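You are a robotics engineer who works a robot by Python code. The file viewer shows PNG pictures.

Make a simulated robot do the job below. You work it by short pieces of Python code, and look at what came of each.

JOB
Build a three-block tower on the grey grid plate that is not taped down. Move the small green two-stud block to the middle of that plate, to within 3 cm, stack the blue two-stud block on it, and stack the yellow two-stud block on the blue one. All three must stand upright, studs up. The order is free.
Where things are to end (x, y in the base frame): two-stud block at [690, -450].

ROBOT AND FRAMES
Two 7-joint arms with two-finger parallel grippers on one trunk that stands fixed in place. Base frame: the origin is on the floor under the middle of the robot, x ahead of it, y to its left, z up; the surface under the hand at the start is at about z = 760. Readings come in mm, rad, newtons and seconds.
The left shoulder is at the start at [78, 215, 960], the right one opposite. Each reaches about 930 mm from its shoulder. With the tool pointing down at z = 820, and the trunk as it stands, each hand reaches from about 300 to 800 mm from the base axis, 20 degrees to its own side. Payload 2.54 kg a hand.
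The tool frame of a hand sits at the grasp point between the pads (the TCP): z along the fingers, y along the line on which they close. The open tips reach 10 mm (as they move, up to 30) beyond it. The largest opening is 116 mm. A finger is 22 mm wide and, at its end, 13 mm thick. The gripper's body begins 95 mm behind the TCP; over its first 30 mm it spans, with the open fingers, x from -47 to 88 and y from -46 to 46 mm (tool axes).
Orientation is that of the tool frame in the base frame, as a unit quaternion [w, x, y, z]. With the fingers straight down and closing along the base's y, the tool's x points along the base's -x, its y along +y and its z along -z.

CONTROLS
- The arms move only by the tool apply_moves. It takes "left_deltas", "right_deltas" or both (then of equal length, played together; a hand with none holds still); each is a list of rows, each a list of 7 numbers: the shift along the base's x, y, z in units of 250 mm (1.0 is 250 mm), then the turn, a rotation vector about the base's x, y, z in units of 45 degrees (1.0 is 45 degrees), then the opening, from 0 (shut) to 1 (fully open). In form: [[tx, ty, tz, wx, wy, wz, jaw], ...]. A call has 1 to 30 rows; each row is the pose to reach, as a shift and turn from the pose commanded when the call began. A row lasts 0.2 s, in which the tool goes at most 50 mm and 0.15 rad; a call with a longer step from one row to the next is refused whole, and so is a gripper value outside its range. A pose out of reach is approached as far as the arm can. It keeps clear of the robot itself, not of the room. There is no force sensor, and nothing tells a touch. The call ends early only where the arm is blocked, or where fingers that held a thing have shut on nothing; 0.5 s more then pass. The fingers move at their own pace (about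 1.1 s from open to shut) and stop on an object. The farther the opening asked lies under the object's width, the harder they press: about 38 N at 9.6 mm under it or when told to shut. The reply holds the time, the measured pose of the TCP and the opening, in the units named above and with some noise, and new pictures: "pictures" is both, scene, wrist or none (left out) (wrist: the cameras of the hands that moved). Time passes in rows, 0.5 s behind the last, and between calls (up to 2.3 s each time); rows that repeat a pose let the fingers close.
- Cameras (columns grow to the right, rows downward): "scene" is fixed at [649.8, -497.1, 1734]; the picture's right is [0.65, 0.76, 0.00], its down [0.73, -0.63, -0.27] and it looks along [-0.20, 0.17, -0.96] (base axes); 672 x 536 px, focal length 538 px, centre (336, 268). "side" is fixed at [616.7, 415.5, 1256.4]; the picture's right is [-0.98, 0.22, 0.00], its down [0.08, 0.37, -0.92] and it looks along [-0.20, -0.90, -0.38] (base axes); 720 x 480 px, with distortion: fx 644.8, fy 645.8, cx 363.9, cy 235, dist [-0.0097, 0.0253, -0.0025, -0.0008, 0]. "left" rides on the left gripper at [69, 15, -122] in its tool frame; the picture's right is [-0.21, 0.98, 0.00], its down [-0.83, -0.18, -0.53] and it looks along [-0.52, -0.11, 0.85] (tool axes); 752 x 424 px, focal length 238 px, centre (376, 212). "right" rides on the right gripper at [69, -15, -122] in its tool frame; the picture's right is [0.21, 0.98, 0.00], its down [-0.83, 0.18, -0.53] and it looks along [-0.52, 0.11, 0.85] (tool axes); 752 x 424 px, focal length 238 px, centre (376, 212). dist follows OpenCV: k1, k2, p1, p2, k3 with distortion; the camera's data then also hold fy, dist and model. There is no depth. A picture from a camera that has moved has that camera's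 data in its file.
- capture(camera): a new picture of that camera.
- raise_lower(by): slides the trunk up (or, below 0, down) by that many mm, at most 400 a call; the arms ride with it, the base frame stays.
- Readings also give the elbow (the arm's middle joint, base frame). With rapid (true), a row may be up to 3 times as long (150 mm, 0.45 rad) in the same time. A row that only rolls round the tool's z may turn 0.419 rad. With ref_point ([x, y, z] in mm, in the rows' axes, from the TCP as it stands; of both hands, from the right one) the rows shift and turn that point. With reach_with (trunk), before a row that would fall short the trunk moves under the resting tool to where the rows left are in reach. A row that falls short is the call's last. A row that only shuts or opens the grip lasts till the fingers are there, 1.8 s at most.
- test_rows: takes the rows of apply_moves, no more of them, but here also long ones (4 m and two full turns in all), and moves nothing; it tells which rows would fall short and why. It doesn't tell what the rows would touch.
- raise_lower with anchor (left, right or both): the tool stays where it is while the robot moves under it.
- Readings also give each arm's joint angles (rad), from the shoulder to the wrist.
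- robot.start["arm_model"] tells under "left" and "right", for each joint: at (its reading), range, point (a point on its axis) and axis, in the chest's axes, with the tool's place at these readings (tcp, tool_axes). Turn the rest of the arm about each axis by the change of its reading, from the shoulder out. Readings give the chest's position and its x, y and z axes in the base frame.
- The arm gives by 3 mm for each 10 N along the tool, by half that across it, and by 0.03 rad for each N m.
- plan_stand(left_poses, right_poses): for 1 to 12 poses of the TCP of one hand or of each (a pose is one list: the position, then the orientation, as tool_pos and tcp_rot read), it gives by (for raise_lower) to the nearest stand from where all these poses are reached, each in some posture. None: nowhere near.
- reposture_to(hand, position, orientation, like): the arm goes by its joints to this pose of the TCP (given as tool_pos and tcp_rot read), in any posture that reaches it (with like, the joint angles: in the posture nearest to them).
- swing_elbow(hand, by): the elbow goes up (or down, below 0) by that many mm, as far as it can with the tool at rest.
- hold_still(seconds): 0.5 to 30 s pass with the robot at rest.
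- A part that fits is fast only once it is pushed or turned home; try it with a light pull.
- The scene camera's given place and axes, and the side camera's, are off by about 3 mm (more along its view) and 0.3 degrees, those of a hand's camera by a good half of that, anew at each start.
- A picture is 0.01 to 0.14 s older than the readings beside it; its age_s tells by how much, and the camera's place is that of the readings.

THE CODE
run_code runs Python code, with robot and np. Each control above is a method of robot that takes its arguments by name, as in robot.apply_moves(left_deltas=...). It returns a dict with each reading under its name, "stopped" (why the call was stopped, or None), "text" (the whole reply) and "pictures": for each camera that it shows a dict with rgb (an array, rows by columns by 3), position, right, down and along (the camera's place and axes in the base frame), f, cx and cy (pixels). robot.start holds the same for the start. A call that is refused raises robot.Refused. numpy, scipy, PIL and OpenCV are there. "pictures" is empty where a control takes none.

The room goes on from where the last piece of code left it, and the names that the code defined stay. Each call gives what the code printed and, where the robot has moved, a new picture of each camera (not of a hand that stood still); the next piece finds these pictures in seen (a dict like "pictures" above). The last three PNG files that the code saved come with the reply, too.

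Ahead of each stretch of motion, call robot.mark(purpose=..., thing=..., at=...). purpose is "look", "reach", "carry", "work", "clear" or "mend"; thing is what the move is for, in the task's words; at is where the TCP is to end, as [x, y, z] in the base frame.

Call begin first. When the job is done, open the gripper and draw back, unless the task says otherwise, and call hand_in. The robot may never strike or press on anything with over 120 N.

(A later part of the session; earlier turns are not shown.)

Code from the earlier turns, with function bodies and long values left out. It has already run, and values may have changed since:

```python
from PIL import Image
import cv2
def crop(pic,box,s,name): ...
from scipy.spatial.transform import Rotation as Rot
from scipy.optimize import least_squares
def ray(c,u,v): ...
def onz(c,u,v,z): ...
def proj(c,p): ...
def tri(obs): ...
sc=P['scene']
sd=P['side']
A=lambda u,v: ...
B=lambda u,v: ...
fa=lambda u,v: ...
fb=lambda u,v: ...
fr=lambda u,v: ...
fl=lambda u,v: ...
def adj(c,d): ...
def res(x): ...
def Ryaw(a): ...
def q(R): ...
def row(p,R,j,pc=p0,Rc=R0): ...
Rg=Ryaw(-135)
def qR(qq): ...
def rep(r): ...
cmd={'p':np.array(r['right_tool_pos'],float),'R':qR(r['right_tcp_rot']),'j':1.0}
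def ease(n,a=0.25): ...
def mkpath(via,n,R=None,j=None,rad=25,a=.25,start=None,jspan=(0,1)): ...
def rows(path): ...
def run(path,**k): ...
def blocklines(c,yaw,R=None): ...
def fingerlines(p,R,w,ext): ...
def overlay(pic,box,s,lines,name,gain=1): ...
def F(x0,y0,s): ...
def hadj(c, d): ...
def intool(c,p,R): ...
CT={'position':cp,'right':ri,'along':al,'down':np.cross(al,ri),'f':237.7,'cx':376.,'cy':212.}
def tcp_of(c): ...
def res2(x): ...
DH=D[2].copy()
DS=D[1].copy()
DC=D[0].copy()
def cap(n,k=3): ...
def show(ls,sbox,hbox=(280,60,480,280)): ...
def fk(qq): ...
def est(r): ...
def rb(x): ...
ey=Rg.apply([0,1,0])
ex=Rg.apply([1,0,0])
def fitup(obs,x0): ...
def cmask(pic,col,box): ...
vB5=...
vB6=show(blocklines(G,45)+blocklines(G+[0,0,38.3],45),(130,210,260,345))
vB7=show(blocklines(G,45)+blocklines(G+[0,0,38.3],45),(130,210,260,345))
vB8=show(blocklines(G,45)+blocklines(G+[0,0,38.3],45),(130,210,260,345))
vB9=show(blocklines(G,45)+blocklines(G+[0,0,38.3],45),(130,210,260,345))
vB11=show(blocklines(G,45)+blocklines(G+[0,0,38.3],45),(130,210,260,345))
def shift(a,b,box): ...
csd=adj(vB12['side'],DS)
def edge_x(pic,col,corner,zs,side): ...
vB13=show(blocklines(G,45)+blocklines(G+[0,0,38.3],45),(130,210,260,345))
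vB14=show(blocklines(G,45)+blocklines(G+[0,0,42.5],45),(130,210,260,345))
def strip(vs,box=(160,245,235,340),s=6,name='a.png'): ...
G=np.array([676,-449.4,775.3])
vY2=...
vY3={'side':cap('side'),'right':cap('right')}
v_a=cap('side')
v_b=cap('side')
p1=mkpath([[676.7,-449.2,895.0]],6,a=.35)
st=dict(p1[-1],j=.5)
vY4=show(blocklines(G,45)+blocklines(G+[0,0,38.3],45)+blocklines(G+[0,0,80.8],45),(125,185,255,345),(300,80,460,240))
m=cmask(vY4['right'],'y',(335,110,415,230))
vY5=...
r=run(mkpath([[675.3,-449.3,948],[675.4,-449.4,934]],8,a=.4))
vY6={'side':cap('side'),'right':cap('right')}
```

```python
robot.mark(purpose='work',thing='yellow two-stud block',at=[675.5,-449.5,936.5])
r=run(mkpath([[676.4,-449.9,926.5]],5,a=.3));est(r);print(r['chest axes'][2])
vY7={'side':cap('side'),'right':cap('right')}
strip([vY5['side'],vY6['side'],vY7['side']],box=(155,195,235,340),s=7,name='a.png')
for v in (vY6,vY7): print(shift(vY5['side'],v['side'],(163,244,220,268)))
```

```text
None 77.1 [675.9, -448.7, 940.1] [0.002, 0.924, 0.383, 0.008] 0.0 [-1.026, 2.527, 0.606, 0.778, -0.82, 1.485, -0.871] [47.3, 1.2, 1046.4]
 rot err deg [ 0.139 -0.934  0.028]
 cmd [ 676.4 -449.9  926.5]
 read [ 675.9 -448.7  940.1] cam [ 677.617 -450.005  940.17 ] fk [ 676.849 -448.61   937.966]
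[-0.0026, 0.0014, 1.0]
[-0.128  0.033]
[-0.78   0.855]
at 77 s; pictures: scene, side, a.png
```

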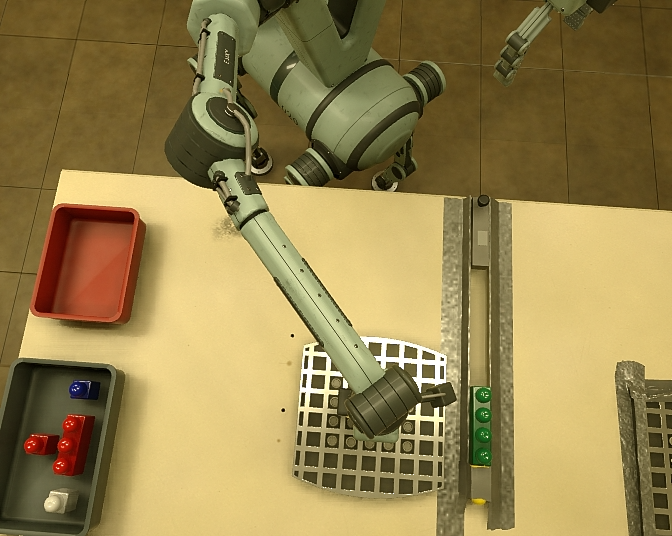

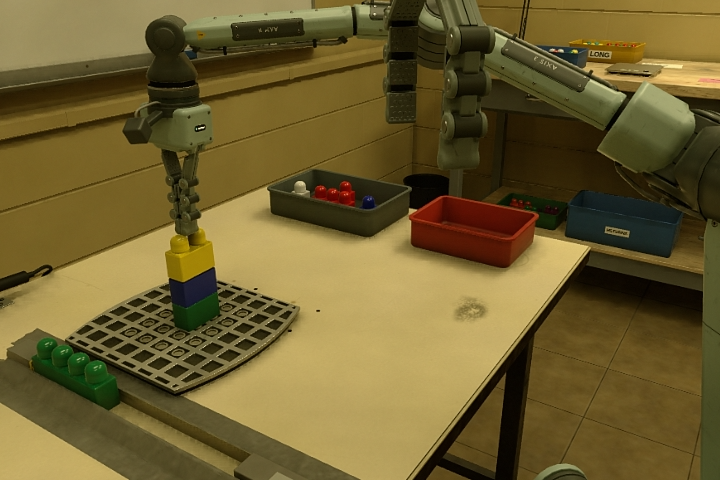

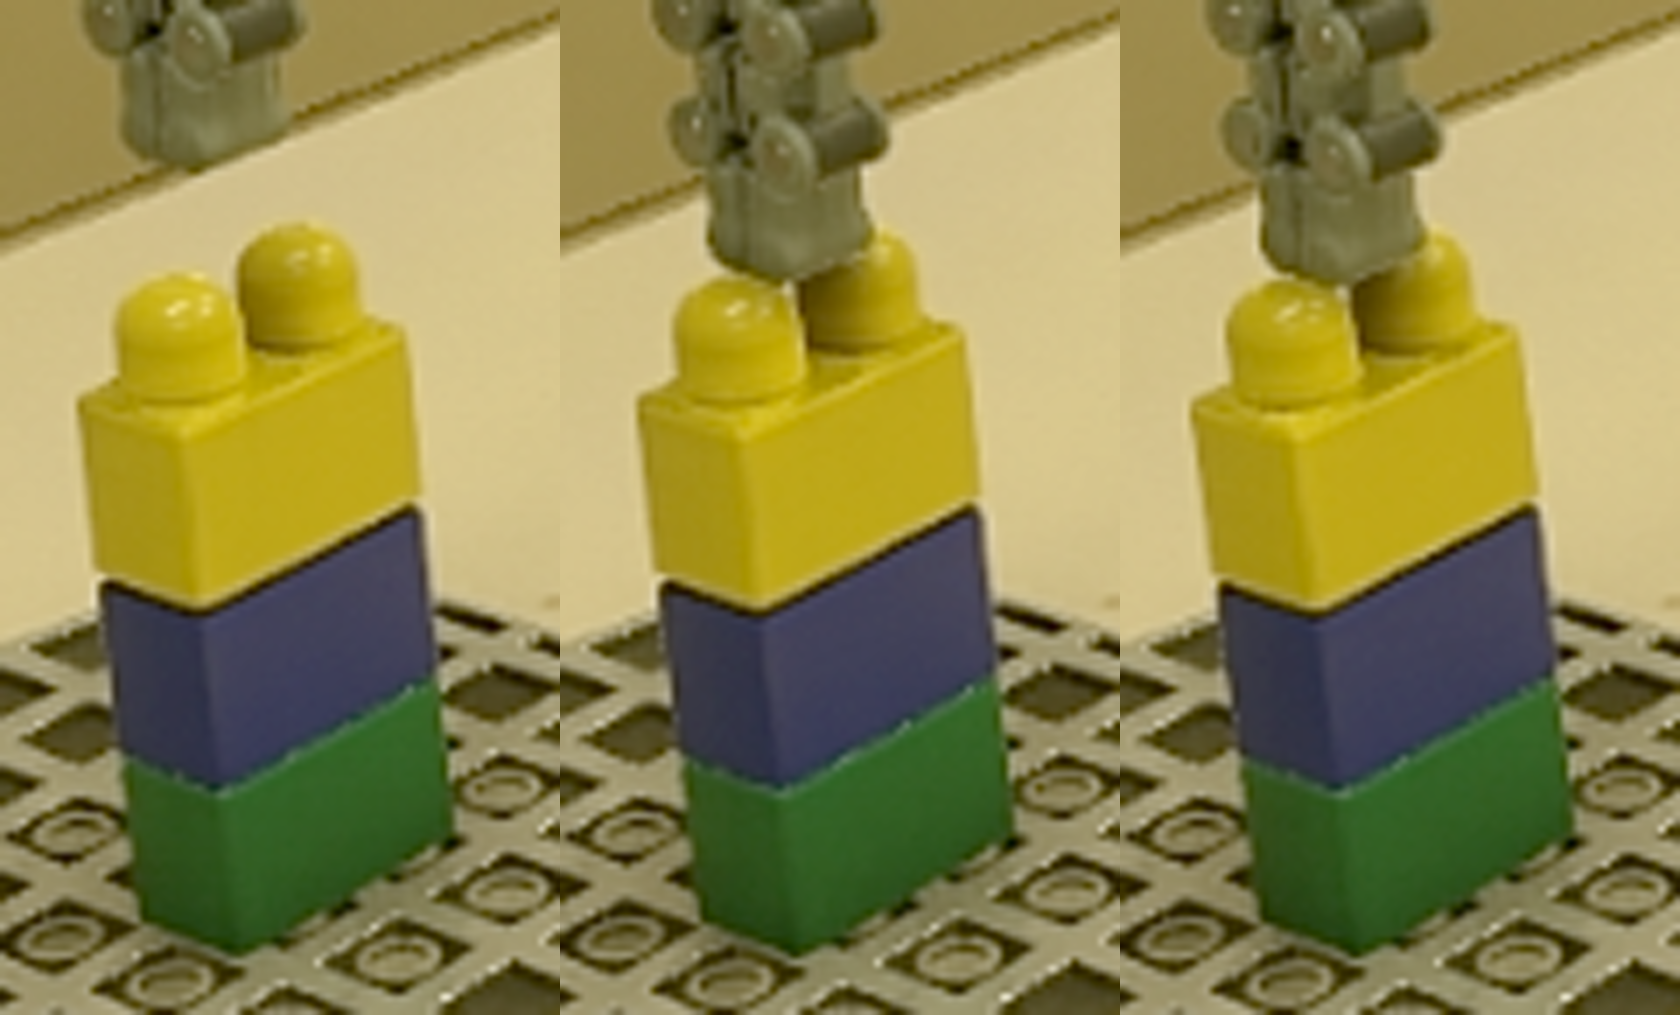

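```python
def gray(p): return cv2.cvtColor(p['rgb'],cv2.COLOR_RGB2GRAY)
e1=np.array([np.cos(.787),np.sin(.787),0]);e2=np.array([e1[1],-e1[0],0]);PC=np.array([689.96,-446.31,775.12])
def track(a,b,ca,cb0):
    ga,gb=gray(a),gray(b)
    mask=np.zeros_like(ga);poly=proj(ca,[PC+i*120*e1+j*115*e2 for i,j in[(-1,-1),(1,-1),(1,1),(-1,1)]]);cv2.fillPoly(mask,[poly.astype('int32')],255)
    mask[92:,335:425]=0;mask[145:,225:510]=0
    pa=cv2.goodFeaturesToTrack(ga,300,.03,4,mask=mask);Pw=np.array([onz(ca,*p[0],775.1) for p in pa])
    g0=proj(cb0,Pw).astype('float32')[:,None]
    H,_=cv2.findHomography(pa,g0);gw=cv2.warpPerspective(ga,H,ga.shape[::-1],flags=cv2.INTER_CUBIC)
    hp=lambda g:np.clip(128+100*(g/(cv2.GaussianBlur(g.astype('float32'),(0,0),5)+1)-1),0,255).astype('uint8')
    pb,ok,_=cv2.calcOpticalFlowPyrLK(hp(gw),hp(gb),g0,None,winSize=(13,13),maxLevel=1);ok=(ok[:,0]>0)&(g0[:,0,1]>8)
    o=least_squares(lambda d:(proj(adj(cb0,d),Pw[ok])-pb[ok,0]).ravel(),np.zeros(6),loss='cauchy',f_scale=.15,x_scale='jac')
    return adj(cb0,o.x),np.median(np.abs(o.fun))
CTh=hadj(CT,DH)
def tool_of(c):
    M=np.stack([c['right'],c['down'],c['along']],1);T_=np.stack([CTh['right'],CTh['down'],CTh['along']],1)
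    R=Rot.from_matrix(M@T_.T);return np.array(c['position'])-R.apply(CTh['position']),R
ref=vY2['right'];cref=hadj(ref,DH)
for n,v in [('B hover',vB5),('848',vB6),('842',vB7),('836',vB8),('pull',vB9),('844',vB11),('831',vB13),('B pull3',vB14),('Y hover',vY2),('Y press',vY3),('Y5',vY5),('Y6',vY6),('Y7',vY7)]:
    c,e=track(ref,v['right'],cref,hadj(v['right'],DH));v['cam']=c;p_,R_=tool_of(c)
    print(n,round(e,2),p_,np.degrees((R_*Rg.inv()).as_rotvec()),'tip',p_+R_.apply([0,0,22]))
print('yellow in hand view',shift(vY6['right'],vY7['right'],(358,128,402,165)))
strip([vY6['right'],vY7['right']],box=(340,95,420,200),s=9,name='a.png')
```

```text
B hover 0.09 [ 676.925 -449.504  885.601] [ 0.045 -0.248  0.356] tip [ 677.021 -449.487  863.601]
848 0.12 [ 678.427 -448.156  855.154] [-0.032 -0.331  0.307] tip [ 678.554 -448.168  833.154]
842 0.12 [ 678.2   -447.87   855.093] [-0.23  -0.666  0.306] tip [ 678.456 -447.958  833.095]
836 0.12 [ 678.083 -447.823  855.017] [-0.268 -0.796  0.266] tip [ 678.389 -447.925  833.02 ]
pull 0.13 [ 677.516 -447.983  860.627] [ 0.175 -0.181  0.211] tip [ 677.586 -447.915  838.627]
844 0.14 [ 675.971 -448.389  855.084] [-0.045 -0.458  0.147] tip [ 676.147 -448.407  833.085]
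831 0.13 [ 675.805 -447.284  854.909] [-0.304 -1.035  0.181] tip [ 676.203 -447.401  832.912]
B pull3 0.13 [ 675.993 -447.75   858.406] [ 0.25  -0.253  0.23 ] tip [ 676.09  -447.654  836.406]
Y hover 0.01 [ 677.279 -449.684  928.864] [-0.065 -0.252  0.223] tip [ 677.376 -449.708  906.864]
Y press 0.07 [ 677.912 -448.979  894.267] [-0.712 -0.728  0.083] tip [ 678.192 -449.252  872.27 ]
Y5 0.07 [ 678.405 -450.075  963.468] [ 0.048 -0.237  0.249] tip [ 678.496 -450.057  941.468]
Y6 0.06 [ 676.119 -449.369  940.187] [ 0.175 -0.637  0.216] tip [ 676.364 -449.301  918.189]
Y7 0.07 [ 677.246 -449.327  939.564] [ 0.159 -0.961  0.198] tip [ 677.614 -449.265  917.567]
yellow in hand view [-0.371  0.393]
at 77 s; pictures: a.png
```

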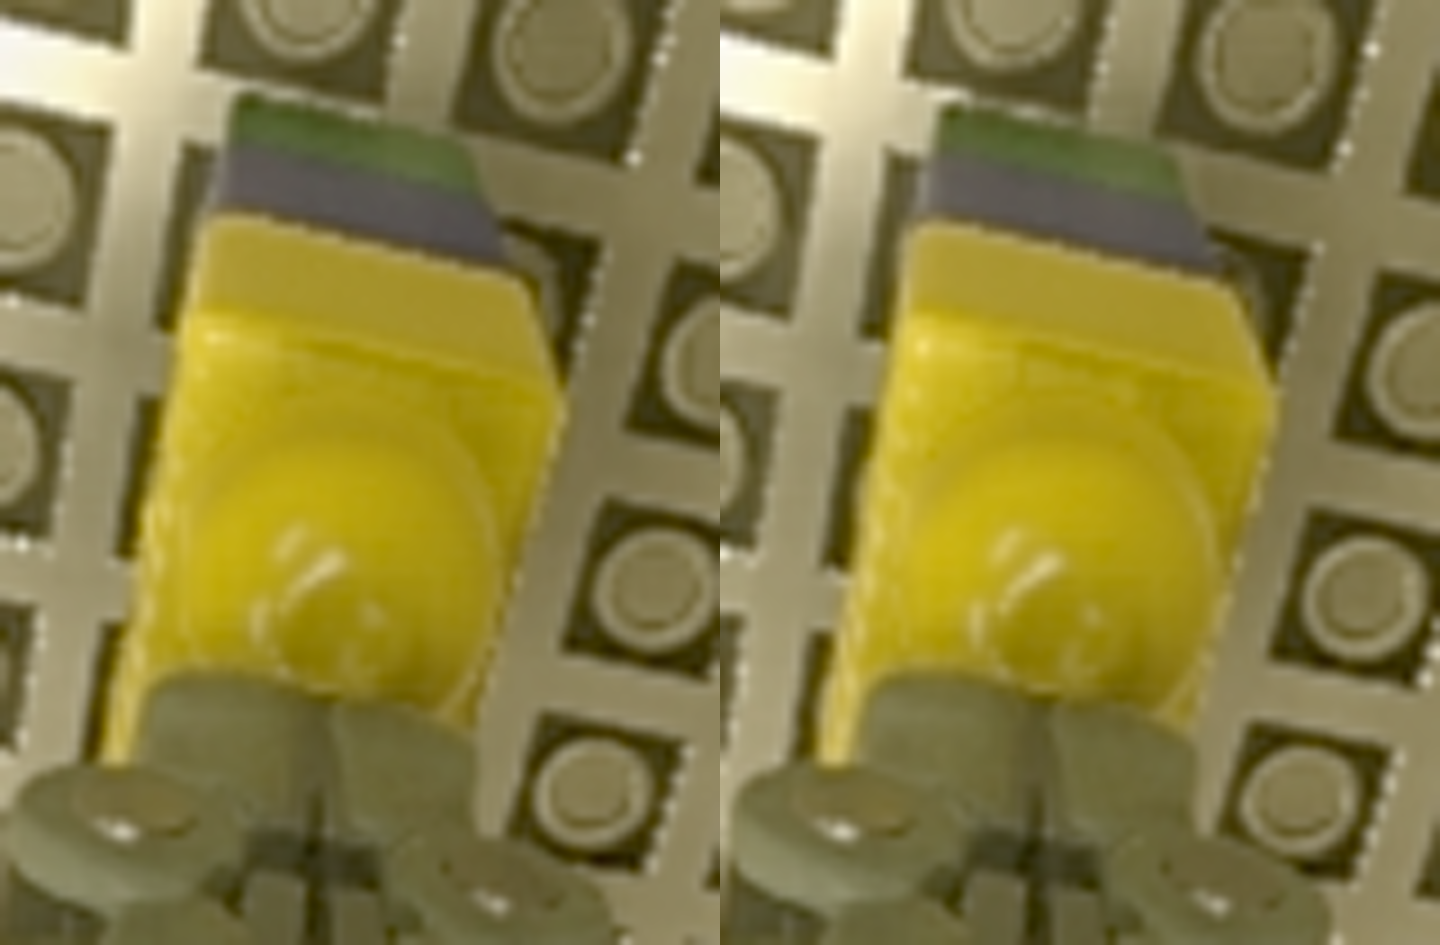

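```python
def hedge(pic,pa,pb,fun,half=4):
    a=(pic['rgb']/255.)**2.2;ch=fun(a);ua,va=proj(csd,pa)[0];ub,vb=proj(csd,pb)[0];out=[]
    for u in range(int(min(ua,ub))+3,int(max(ua,ub))-1):
        v=va+(vb-va)*(u-ua)/(ub-ua);vi=int(round(v));pr=ch[vi-half:vi+half+1,u];lo,hi=pr[:2].mean(),pr[-2:].mean()
        out.append(vi+half+.5-np.sum(np.clip((pr-lo)/(hi-lo),-.2,1.2))-v)
    out=np.array(out);n=len(out)//2;return np.round([np.median(out[:n]),np.median(out[n:])],2)
Gc=np.array([676,-449.4,0])
nA=Gc+30.5*ex-15*ey;nB=Gc-30.5*ex-15*ey;nC=Gc+30.5*ex+15*ey
Z=lambda z:np.array([0,0,z])
gr_=lambda a:(a[...,1]-0.85*a[...,0])
for n,v in [('B5',vB5['side']),('Y2',vY2['side']),('Y3 25mm',vY3['side']),('eased',v_a),('re14',v_b),('Y5 free',vY5['side']),('Y6',vY6['side']),('Y7',vY7['side'])]:
    print(n,'green bottom',hedge(v,nA+Z(775.5),nB+Z(775.5),gr_),'green top',hedge(v,nA+Z(813.6),nB+Z(813.6),gr_),'blue bottom',hedge(v,nA+Z(814.6),nB+Z(814.6),lambda a:a[...,2]),'blue top',hedge(v,nA+Z(851),nB+Z(851),lambda a:a[...,2],3),'yellow bottom',hedge(v,nA+Z(855),nB+Z(855),lambda a:a[...,0]))
strip([vY3['side'],v_a,vY5['side'],vY7['side']],box=(165,260,225,336),s=7,name='a.png')
```

```text
code44:6: RuntimeWarning: divide by zero encountered in divide
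  out.append(vi+half+.5-np.sum(np.clip((pr-lo)/(hi-lo),-.2,1.2))-v)
B5 green bottom [-0.54  0.01] green top [-1.25 -1.52] blue bottom [-0.41 -0.94] blue top [1.62 1.69] yellow bottom [0.47 1.23]
Y2 green bottom [-0.68 -0.29] green top [-0.74 -0.8 ] blue bottom [-1.87 -1.86] blue top [-1.48 -1.56] yellow bottom [-0.57 -0.53]
Y3 25mm green bottom [-1.07 -0.36] green top [-1.13 -1.17] blue bottom [-0.36 -0.49] blue top [-1.28 -1.52] yellow bottom [-0.76 -0.97]
eased green bottom [-1.26 -1.06] green top [-1.87 -1.91] blue bottom [-1.18 -1.19] blue top [-1.91 -1.97] yellow bottom [-1.97 -2.02]
re14 green bottom [-1.04 -0.15] green top [-0.94 -1.  ] blue bottom [-0.4  -0.39] blue top [-1.23 -1.47] yellow bottom [-0.61 -0.71]
Y5 free green bottom [-1.  -0.2] green top [-1.15 -1.07] blue bottom [-0.52 -0.54] blue top [-1.21 -1.32] yellow bottom [-0.5  -0.64]
Y6 green bottom [-0.79 -0.46] green top [-1.17 -1.17] blue bottom [-0.47 -0.5 ] blue top [-1.24 -1.51] yellow bottom [-0.49 -0.68]
Y7 green bottom [-0.92 -0.51] green top [-1.14 -1.18] blue bottom [-0.53 -0.67] blue top [-1.47 -1.31] yellow bottom [-0.5  -0.81]
at 77 s; pictures: a.png
```

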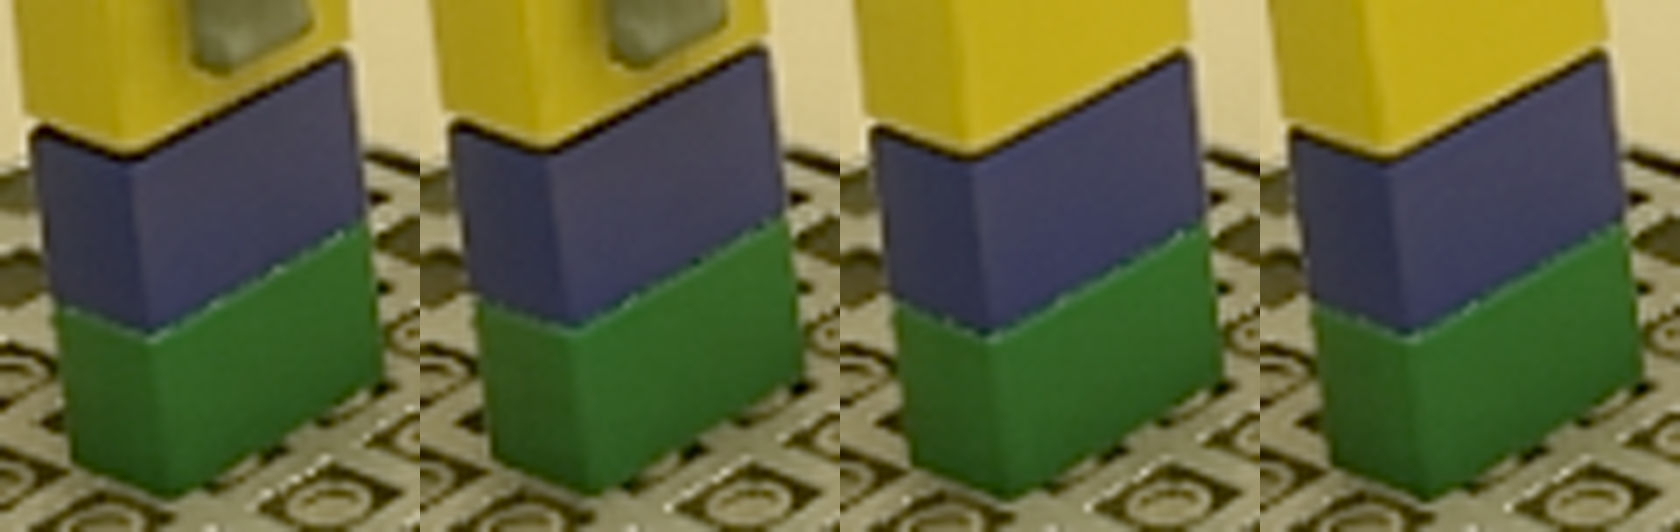

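```python
robot.mark(purpose='work',thing='yellow two-stud block',at=[675.2,-449.7,937.5])
c0=np.array([675.0,-449.9,925.0])
offs=[(0,0),(-1.5,0),(-2.2,0),(-1,1.2),(1,1.2),(2.2,0),(1,-1.2),(-1,-1.2),(-2.2,0),(0,0),(2.2,0),(0,0)]
r=run([dict(cmd,p=c0+a*ex+b*ey) for a,b in offs]);est(r);print(r['chest axes'][2])
vY8={'side':cap('side'),'right':cap('right')}
c,e=track(ref,vY8['right'],cref,hadj(vY8['right'],DH));p_,R_=tool_of(c);print(p_,np.degrees((R_*Rg.inv()).as_rotvec()))
print(hedge(vY8['side'],nA+Z(855),nB+Z(855),lambda a:a[...,0]))
strip([vY7['side'],vY8['side']],box=(155,195,235,340),s=7,name='a.png')
```

```text
None 79.8 [674.7, -447.9, 940.2] [0.003, 0.924, 0.383, 0.009] 0.0 [-1.018, 2.524, 0.6, 0.796, -0.82, 1.475, -0.864] [47.5, 1.3, 1046.3]
 rot err deg [ 0.077 -1.084  0.028]
 cmd [ 675.  -449.9  925. ]
 read [ 674.7 -447.9  940.2] cam [ 677.055 -448.646  939.597] fk [ 676.239 -447.06   937.018]
[-0.0024, 0.0016, 1.0]
[ 676.47  -448.573  938.662] [ 0.208 -1.215  0.221]
[ 0.42 -0.16]
at 80 s; pictures: scene, side, a.png
```

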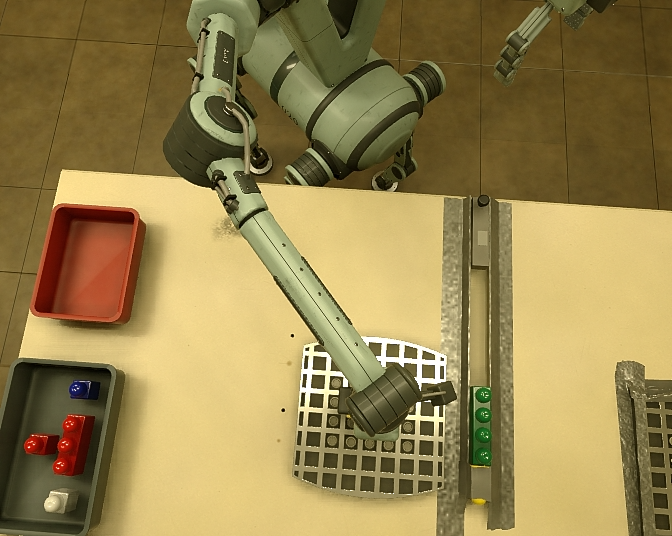

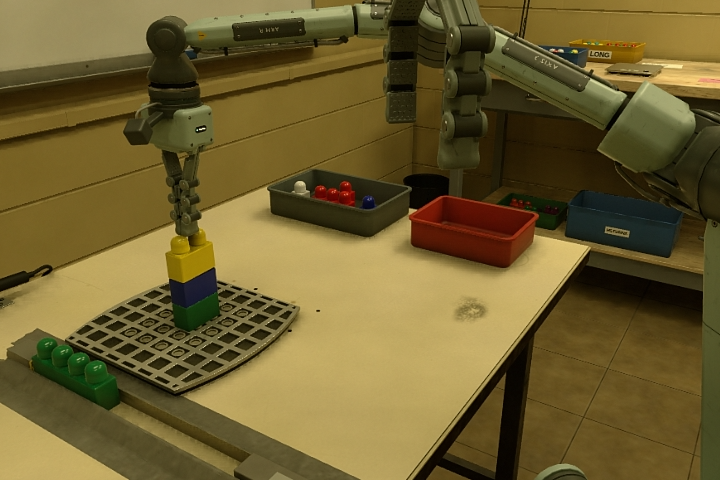

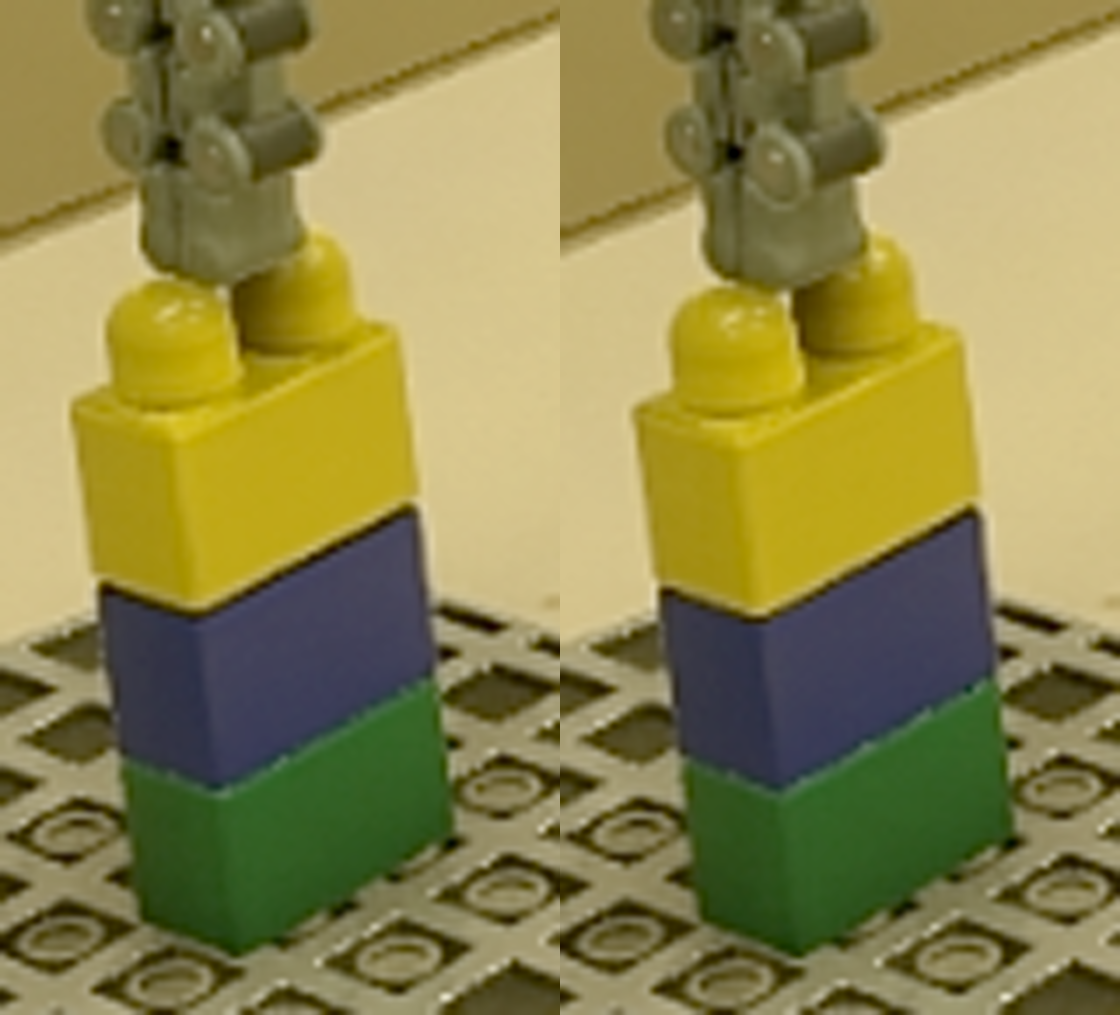

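```python
robot.mark(purpose='work',thing='yellow two-stud block',at=[675,-449.9,937])
c0=np.array([674.8,-450.0,923.0])
offs=[-1.5,-3,-3,0,3,3,0,-3,-3,0,3,3,0,-3,-3,-1.2,0]
r=run([dict(cmd,p=c0+a*ex) for a in offs]);est(r);print(r['chest axes'][2])
def chk():
    v={'side':cap('side'),'right':cap('right')}
    c,e=track(ref,v['right'],cref,hadj(v['right'],DH));p_,R_=tool_of(c);print(p_,np.degrees((R_*Rg.inv()).as_rotvec()))
    print('yellow bottom',hedge(v['side'],nA+Z(855),nB+Z(855),lambda a:a[...,0]),'blue bottom',hedge(v['side'],nA+Z(814.6),nB+Z(814.6),lambda a:a[...,2]));return v
vY9=chk()
strip([vY8['side'],vY9['side']],box=(155,195,235,340),s=7,name='a.png')
```

```text
None 83.4 [676.1, -447.3, 938.5] [0.003, 0.923, 0.384, 0.01] 0.0 [-1.018, 2.522, 0.597, 0.798, -0.819, 1.47, -0.866] [47.3, 1.3, 1046.3]
 rot err deg [ 0.121 -1.191  0.178]
 cmd [ 674.8 -450.   923. ]
 read [ 676.1 -447.3  938.5] cam [ 676.148 -447.69   938.898] fk [ 676.062 -448.263  935.769]
[-0.0026, 0.0016, 1.0]
[ 676.526 -448.379  938.062] [ 0.179 -1.28   0.223]
yellow bottom [0.74 0.22] blue bottom [-0.29 -0.17]
at 83 s; pictures: scene, side, a.png
```

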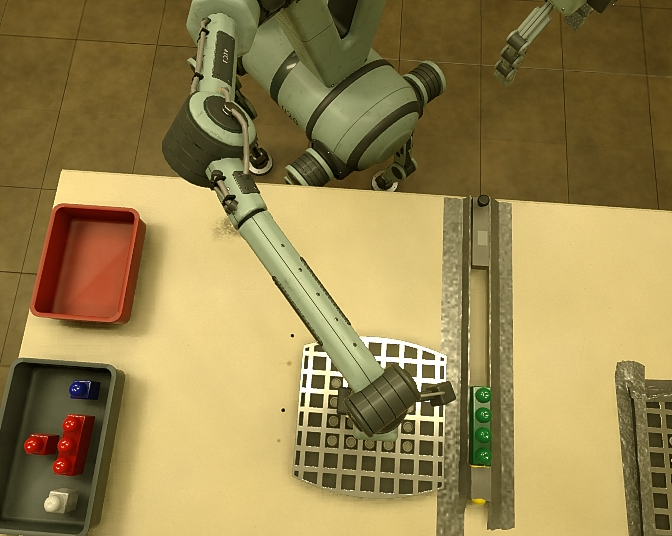

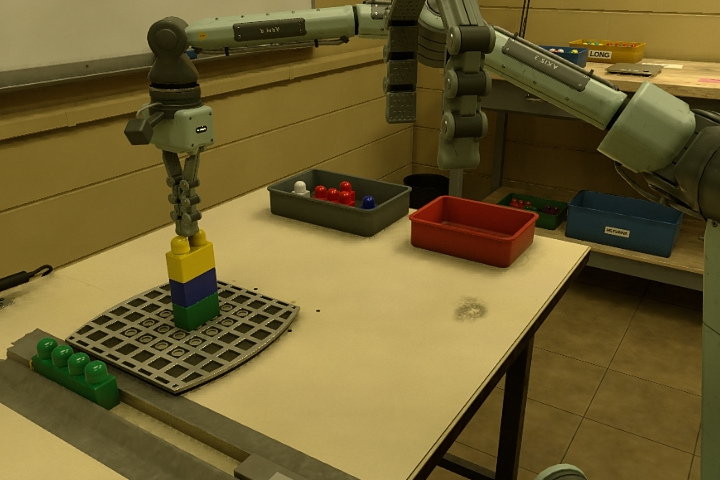

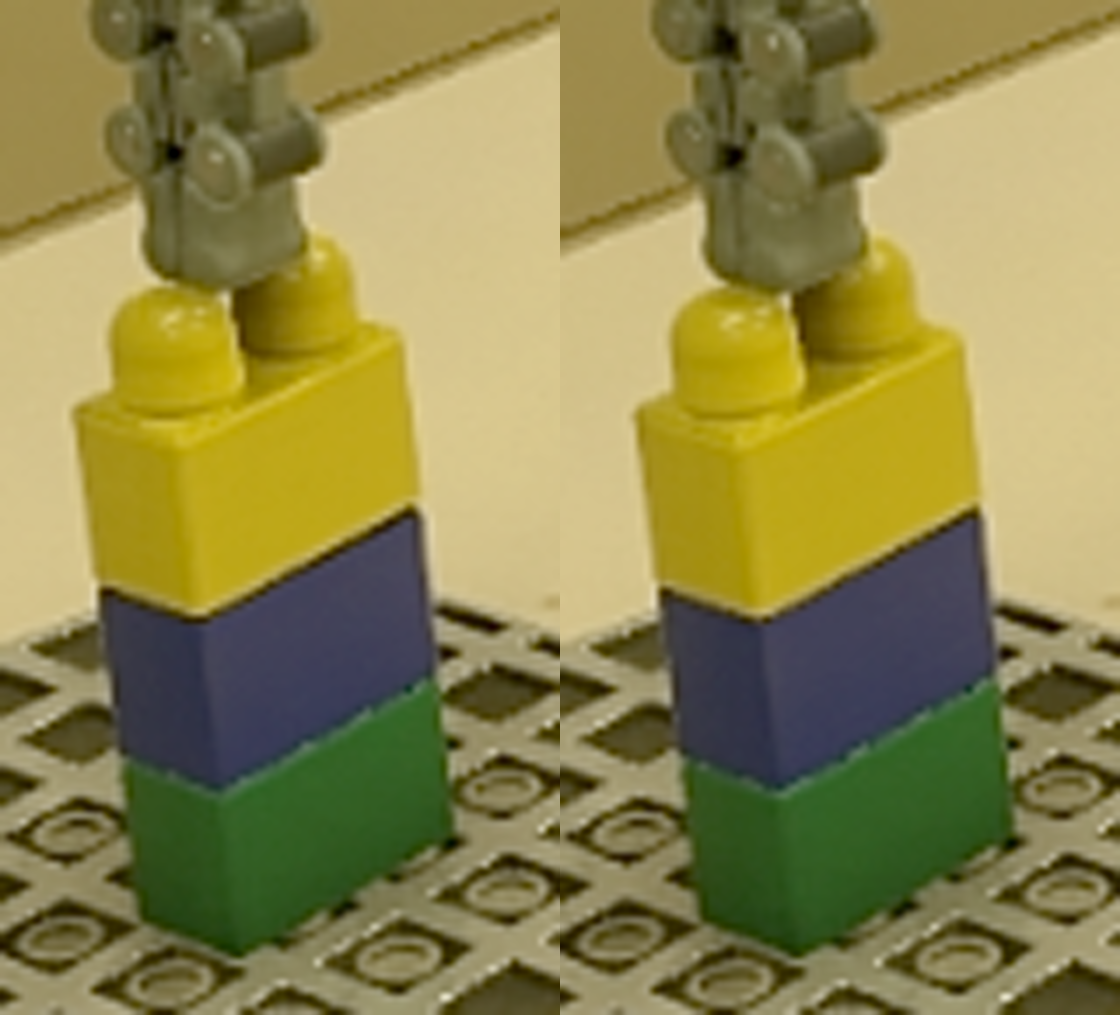

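```python
robot.mark(purpose='work',thing='yellow two-stud block',at=[674.5,-450,937])
c0=np.array([674.4,-450.4,921.5])
offs=[(-2,0),(-3.8,0),(-3.8,1),(-1,1),(2.5,0),(2.5,0),(-1,-1),(-3.8,-1),(-3.8,0),(-1.8,0),(0,0)]
r=run([dict(cmd,p=c0+a*ex+b*ey) for a,b in offs]);est(r);print(r['chest axes'][2])
vY10=chk()
strip([vY9['side'],vY10['side']],box=(158,225,228,338),s=9,name='a.png')
```

```text
None 85.9 [675.6, -447.3, 938.1] [0.004, 0.923, 0.383, 0.01] 0.0 [-1.021, 2.513, 0.621, 0.801, -0.84, 1.475, -0.857] [47.1, 2.3, 1044.3]
 rot err deg [ 0.015 -1.235  0.072]
 cmd [ 674.4 -450.4  921.5]
 read [ 675.6 -447.3  938.1] cam [ 676.276 -448.568  939.102] fk [ 675.724 -447.368  934.628]
[-0.0028, 0.0016, 1.0]
[ 676.106 -448.444  937.759] [ 0.222 -1.352  0.252]
yellow bottom [1.14 0.73] blue bottom [-0.12 -0.41]
at 86 s; pictures: scene, side, a.png
```

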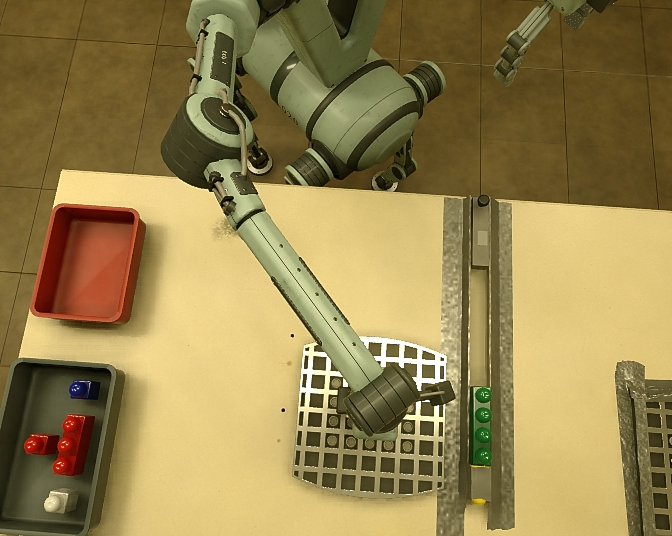

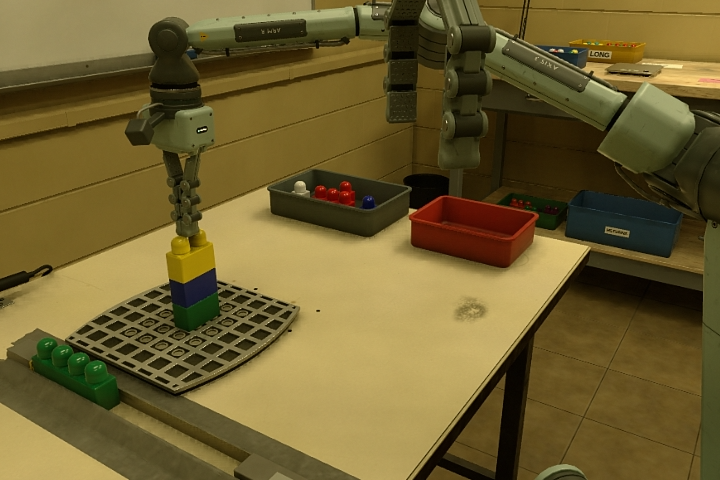

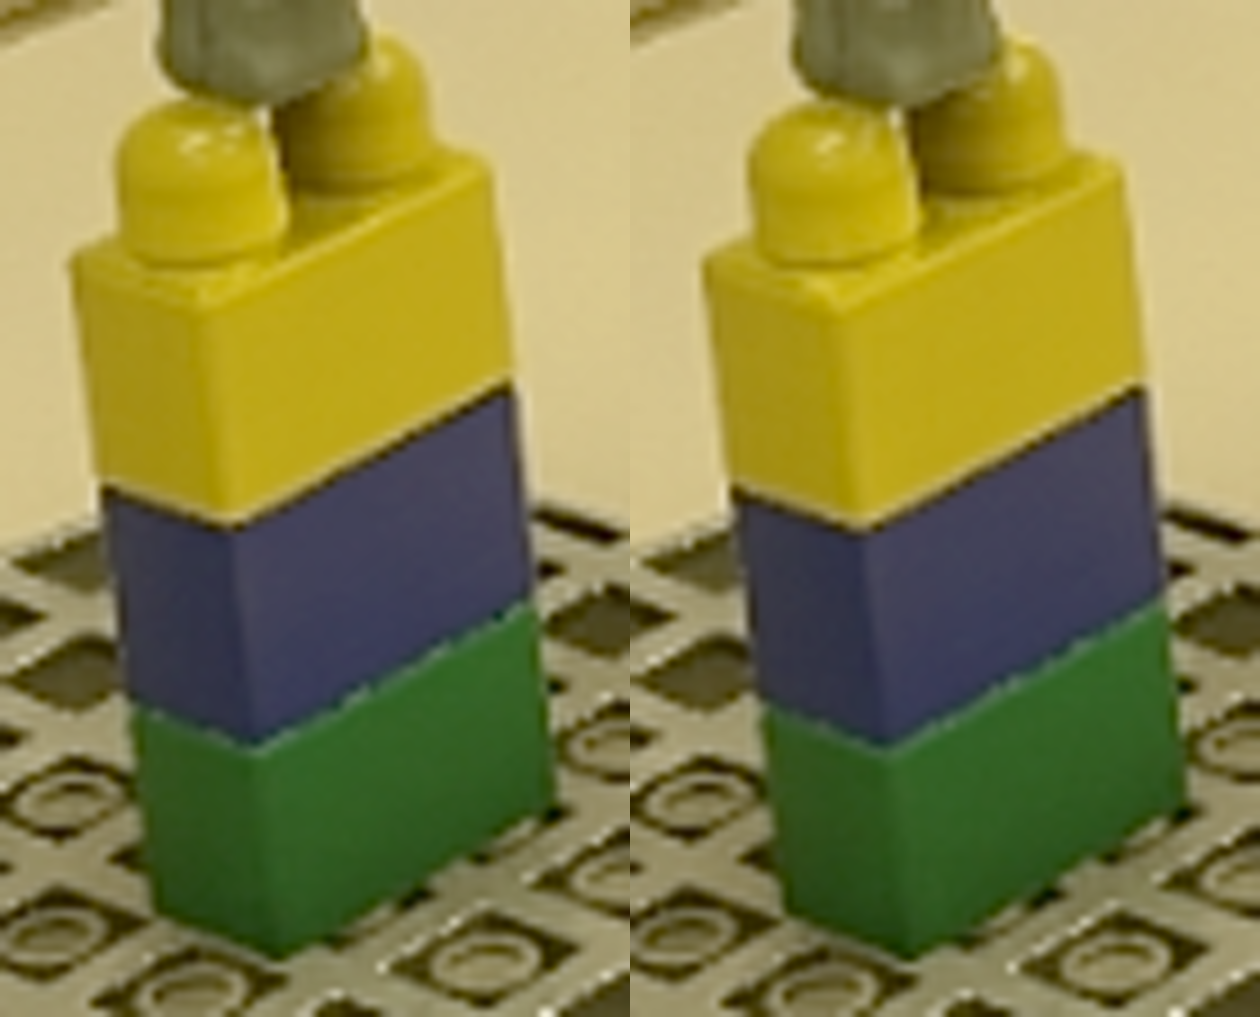

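```python
robot.mark(purpose='clear',thing='yellow two-stud block',at=[520,-420,1030])
p1=mkpath([[675.5,-449.2,944]],8,a=.3)[:-1]
p2=mkpath([[675,-449,972],[520,-420,1030]],11,j=1.0,rad=20,a=.35,start=p1[-1],jspan=(.1,.9))
path=p1+p2
t=robot.test_rows(right_deltas=rows(path))['text'];print(t)
if 'every row' in t:
    r=run(path)
    vF={n:cap(n) for n in('side','scene','right')}
    ls=blocklines(G,45)+blocklines(G+[0,0,39],45)+blocklines(G+[0,0,78],45)
    overlay(adj(vF['side'],DS),(145,215,245,345),8,ls,'a.png',1.4)
    overlay(adj(vF['scene'],DC),(280,325,460,505),6,ls+[np.array([[690+30*np.cos(t),-450+30*np.sin(t),775] for t in np.linspace(0,6.3,40)])],'b.png',1.2)
    d=np.abs(vF['scene']['rgb'].astype(int)-sc['rgb']).max(2);Image.fromarray(np.clip(d*4,0,255).astype('uint8')).save('c.png')
    print('yellow bottom',hedge(vF['side'],nA+Z(855),nB+Z(855),lambda a:a[...,0]),'plate shift px',shift(sd,vF['side'],(80,338,260,392)))
```

```text
every row is in reach
None 90.0 [518.8, -421.2, 1031.6] [-0.001, 0.924, 0.383, 0.002] 115.3 [-0.408, 2.244, 0.483, 1.492, -0.96, 1.593, -0.559] [47.9, -0.1, 1046.1]
 rot err deg [ 0.194 -0.168  0.028]
 cmd [ 520. -420. 1030.]
yellow bottom [0.83 0.52] plate shift px [-0.241  0.09 ]
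at 90 s; pictures: scene, right, side, a.png, b.png, c.png
```

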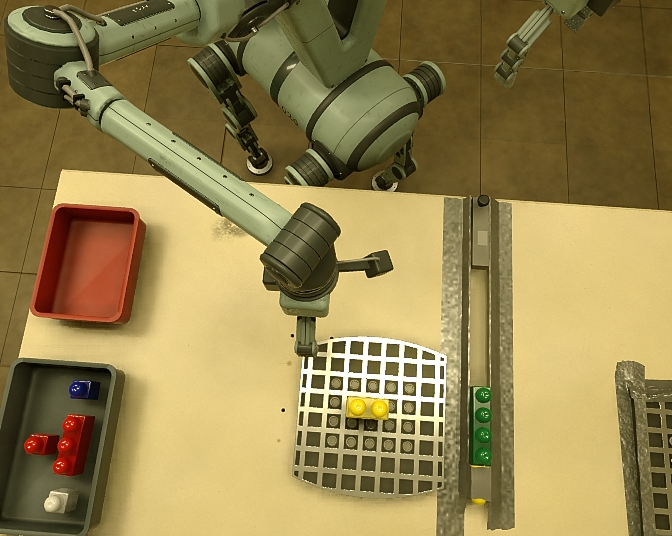

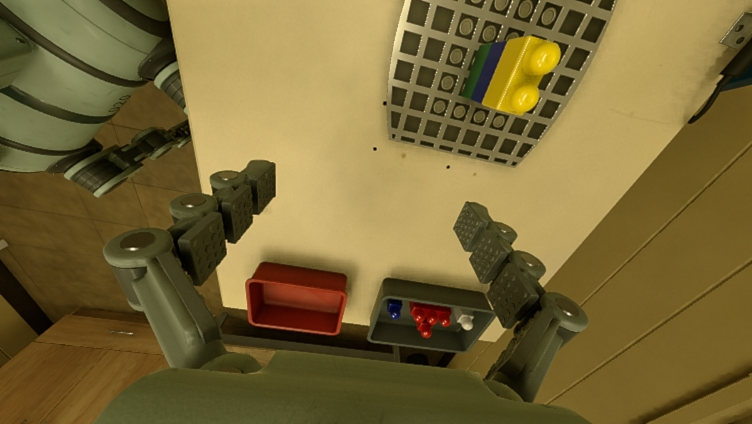

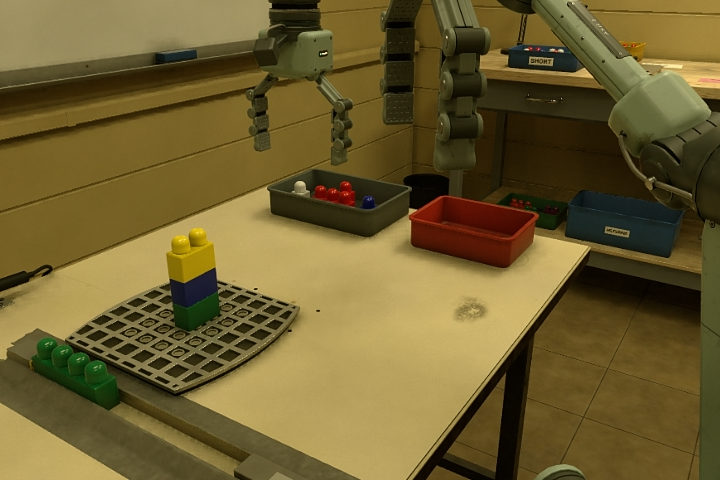

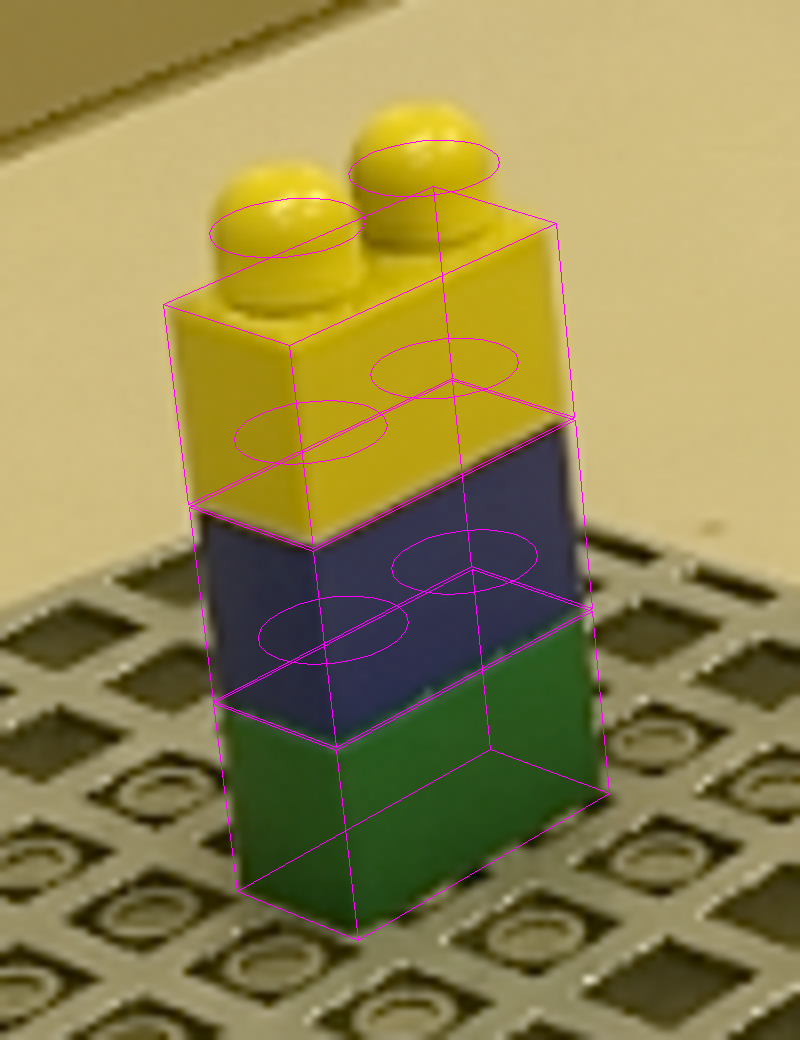

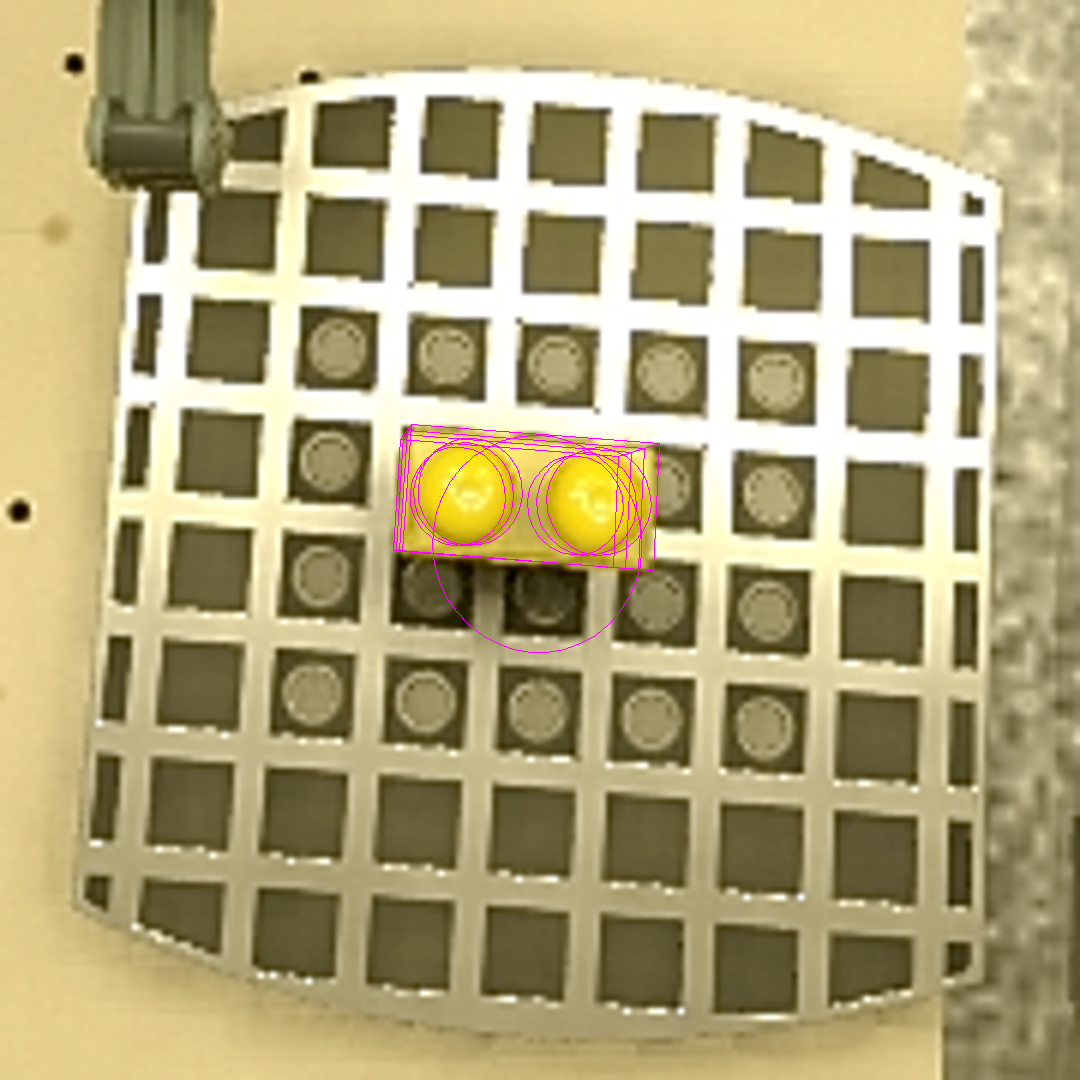

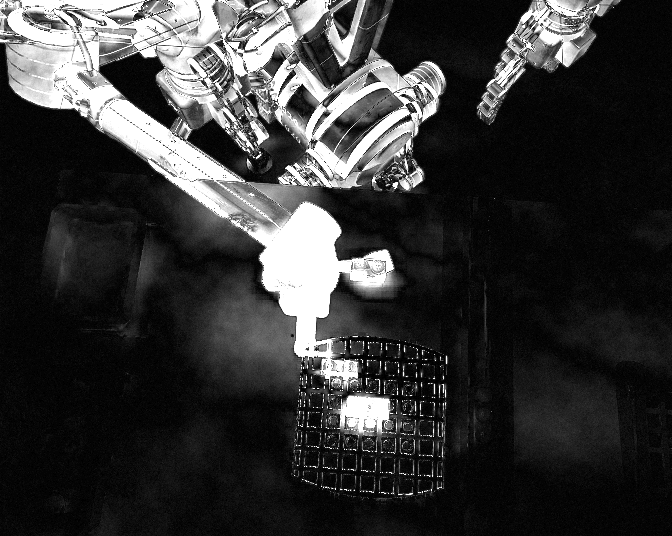

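Request:
hand_in()

```text
Handed in.
```

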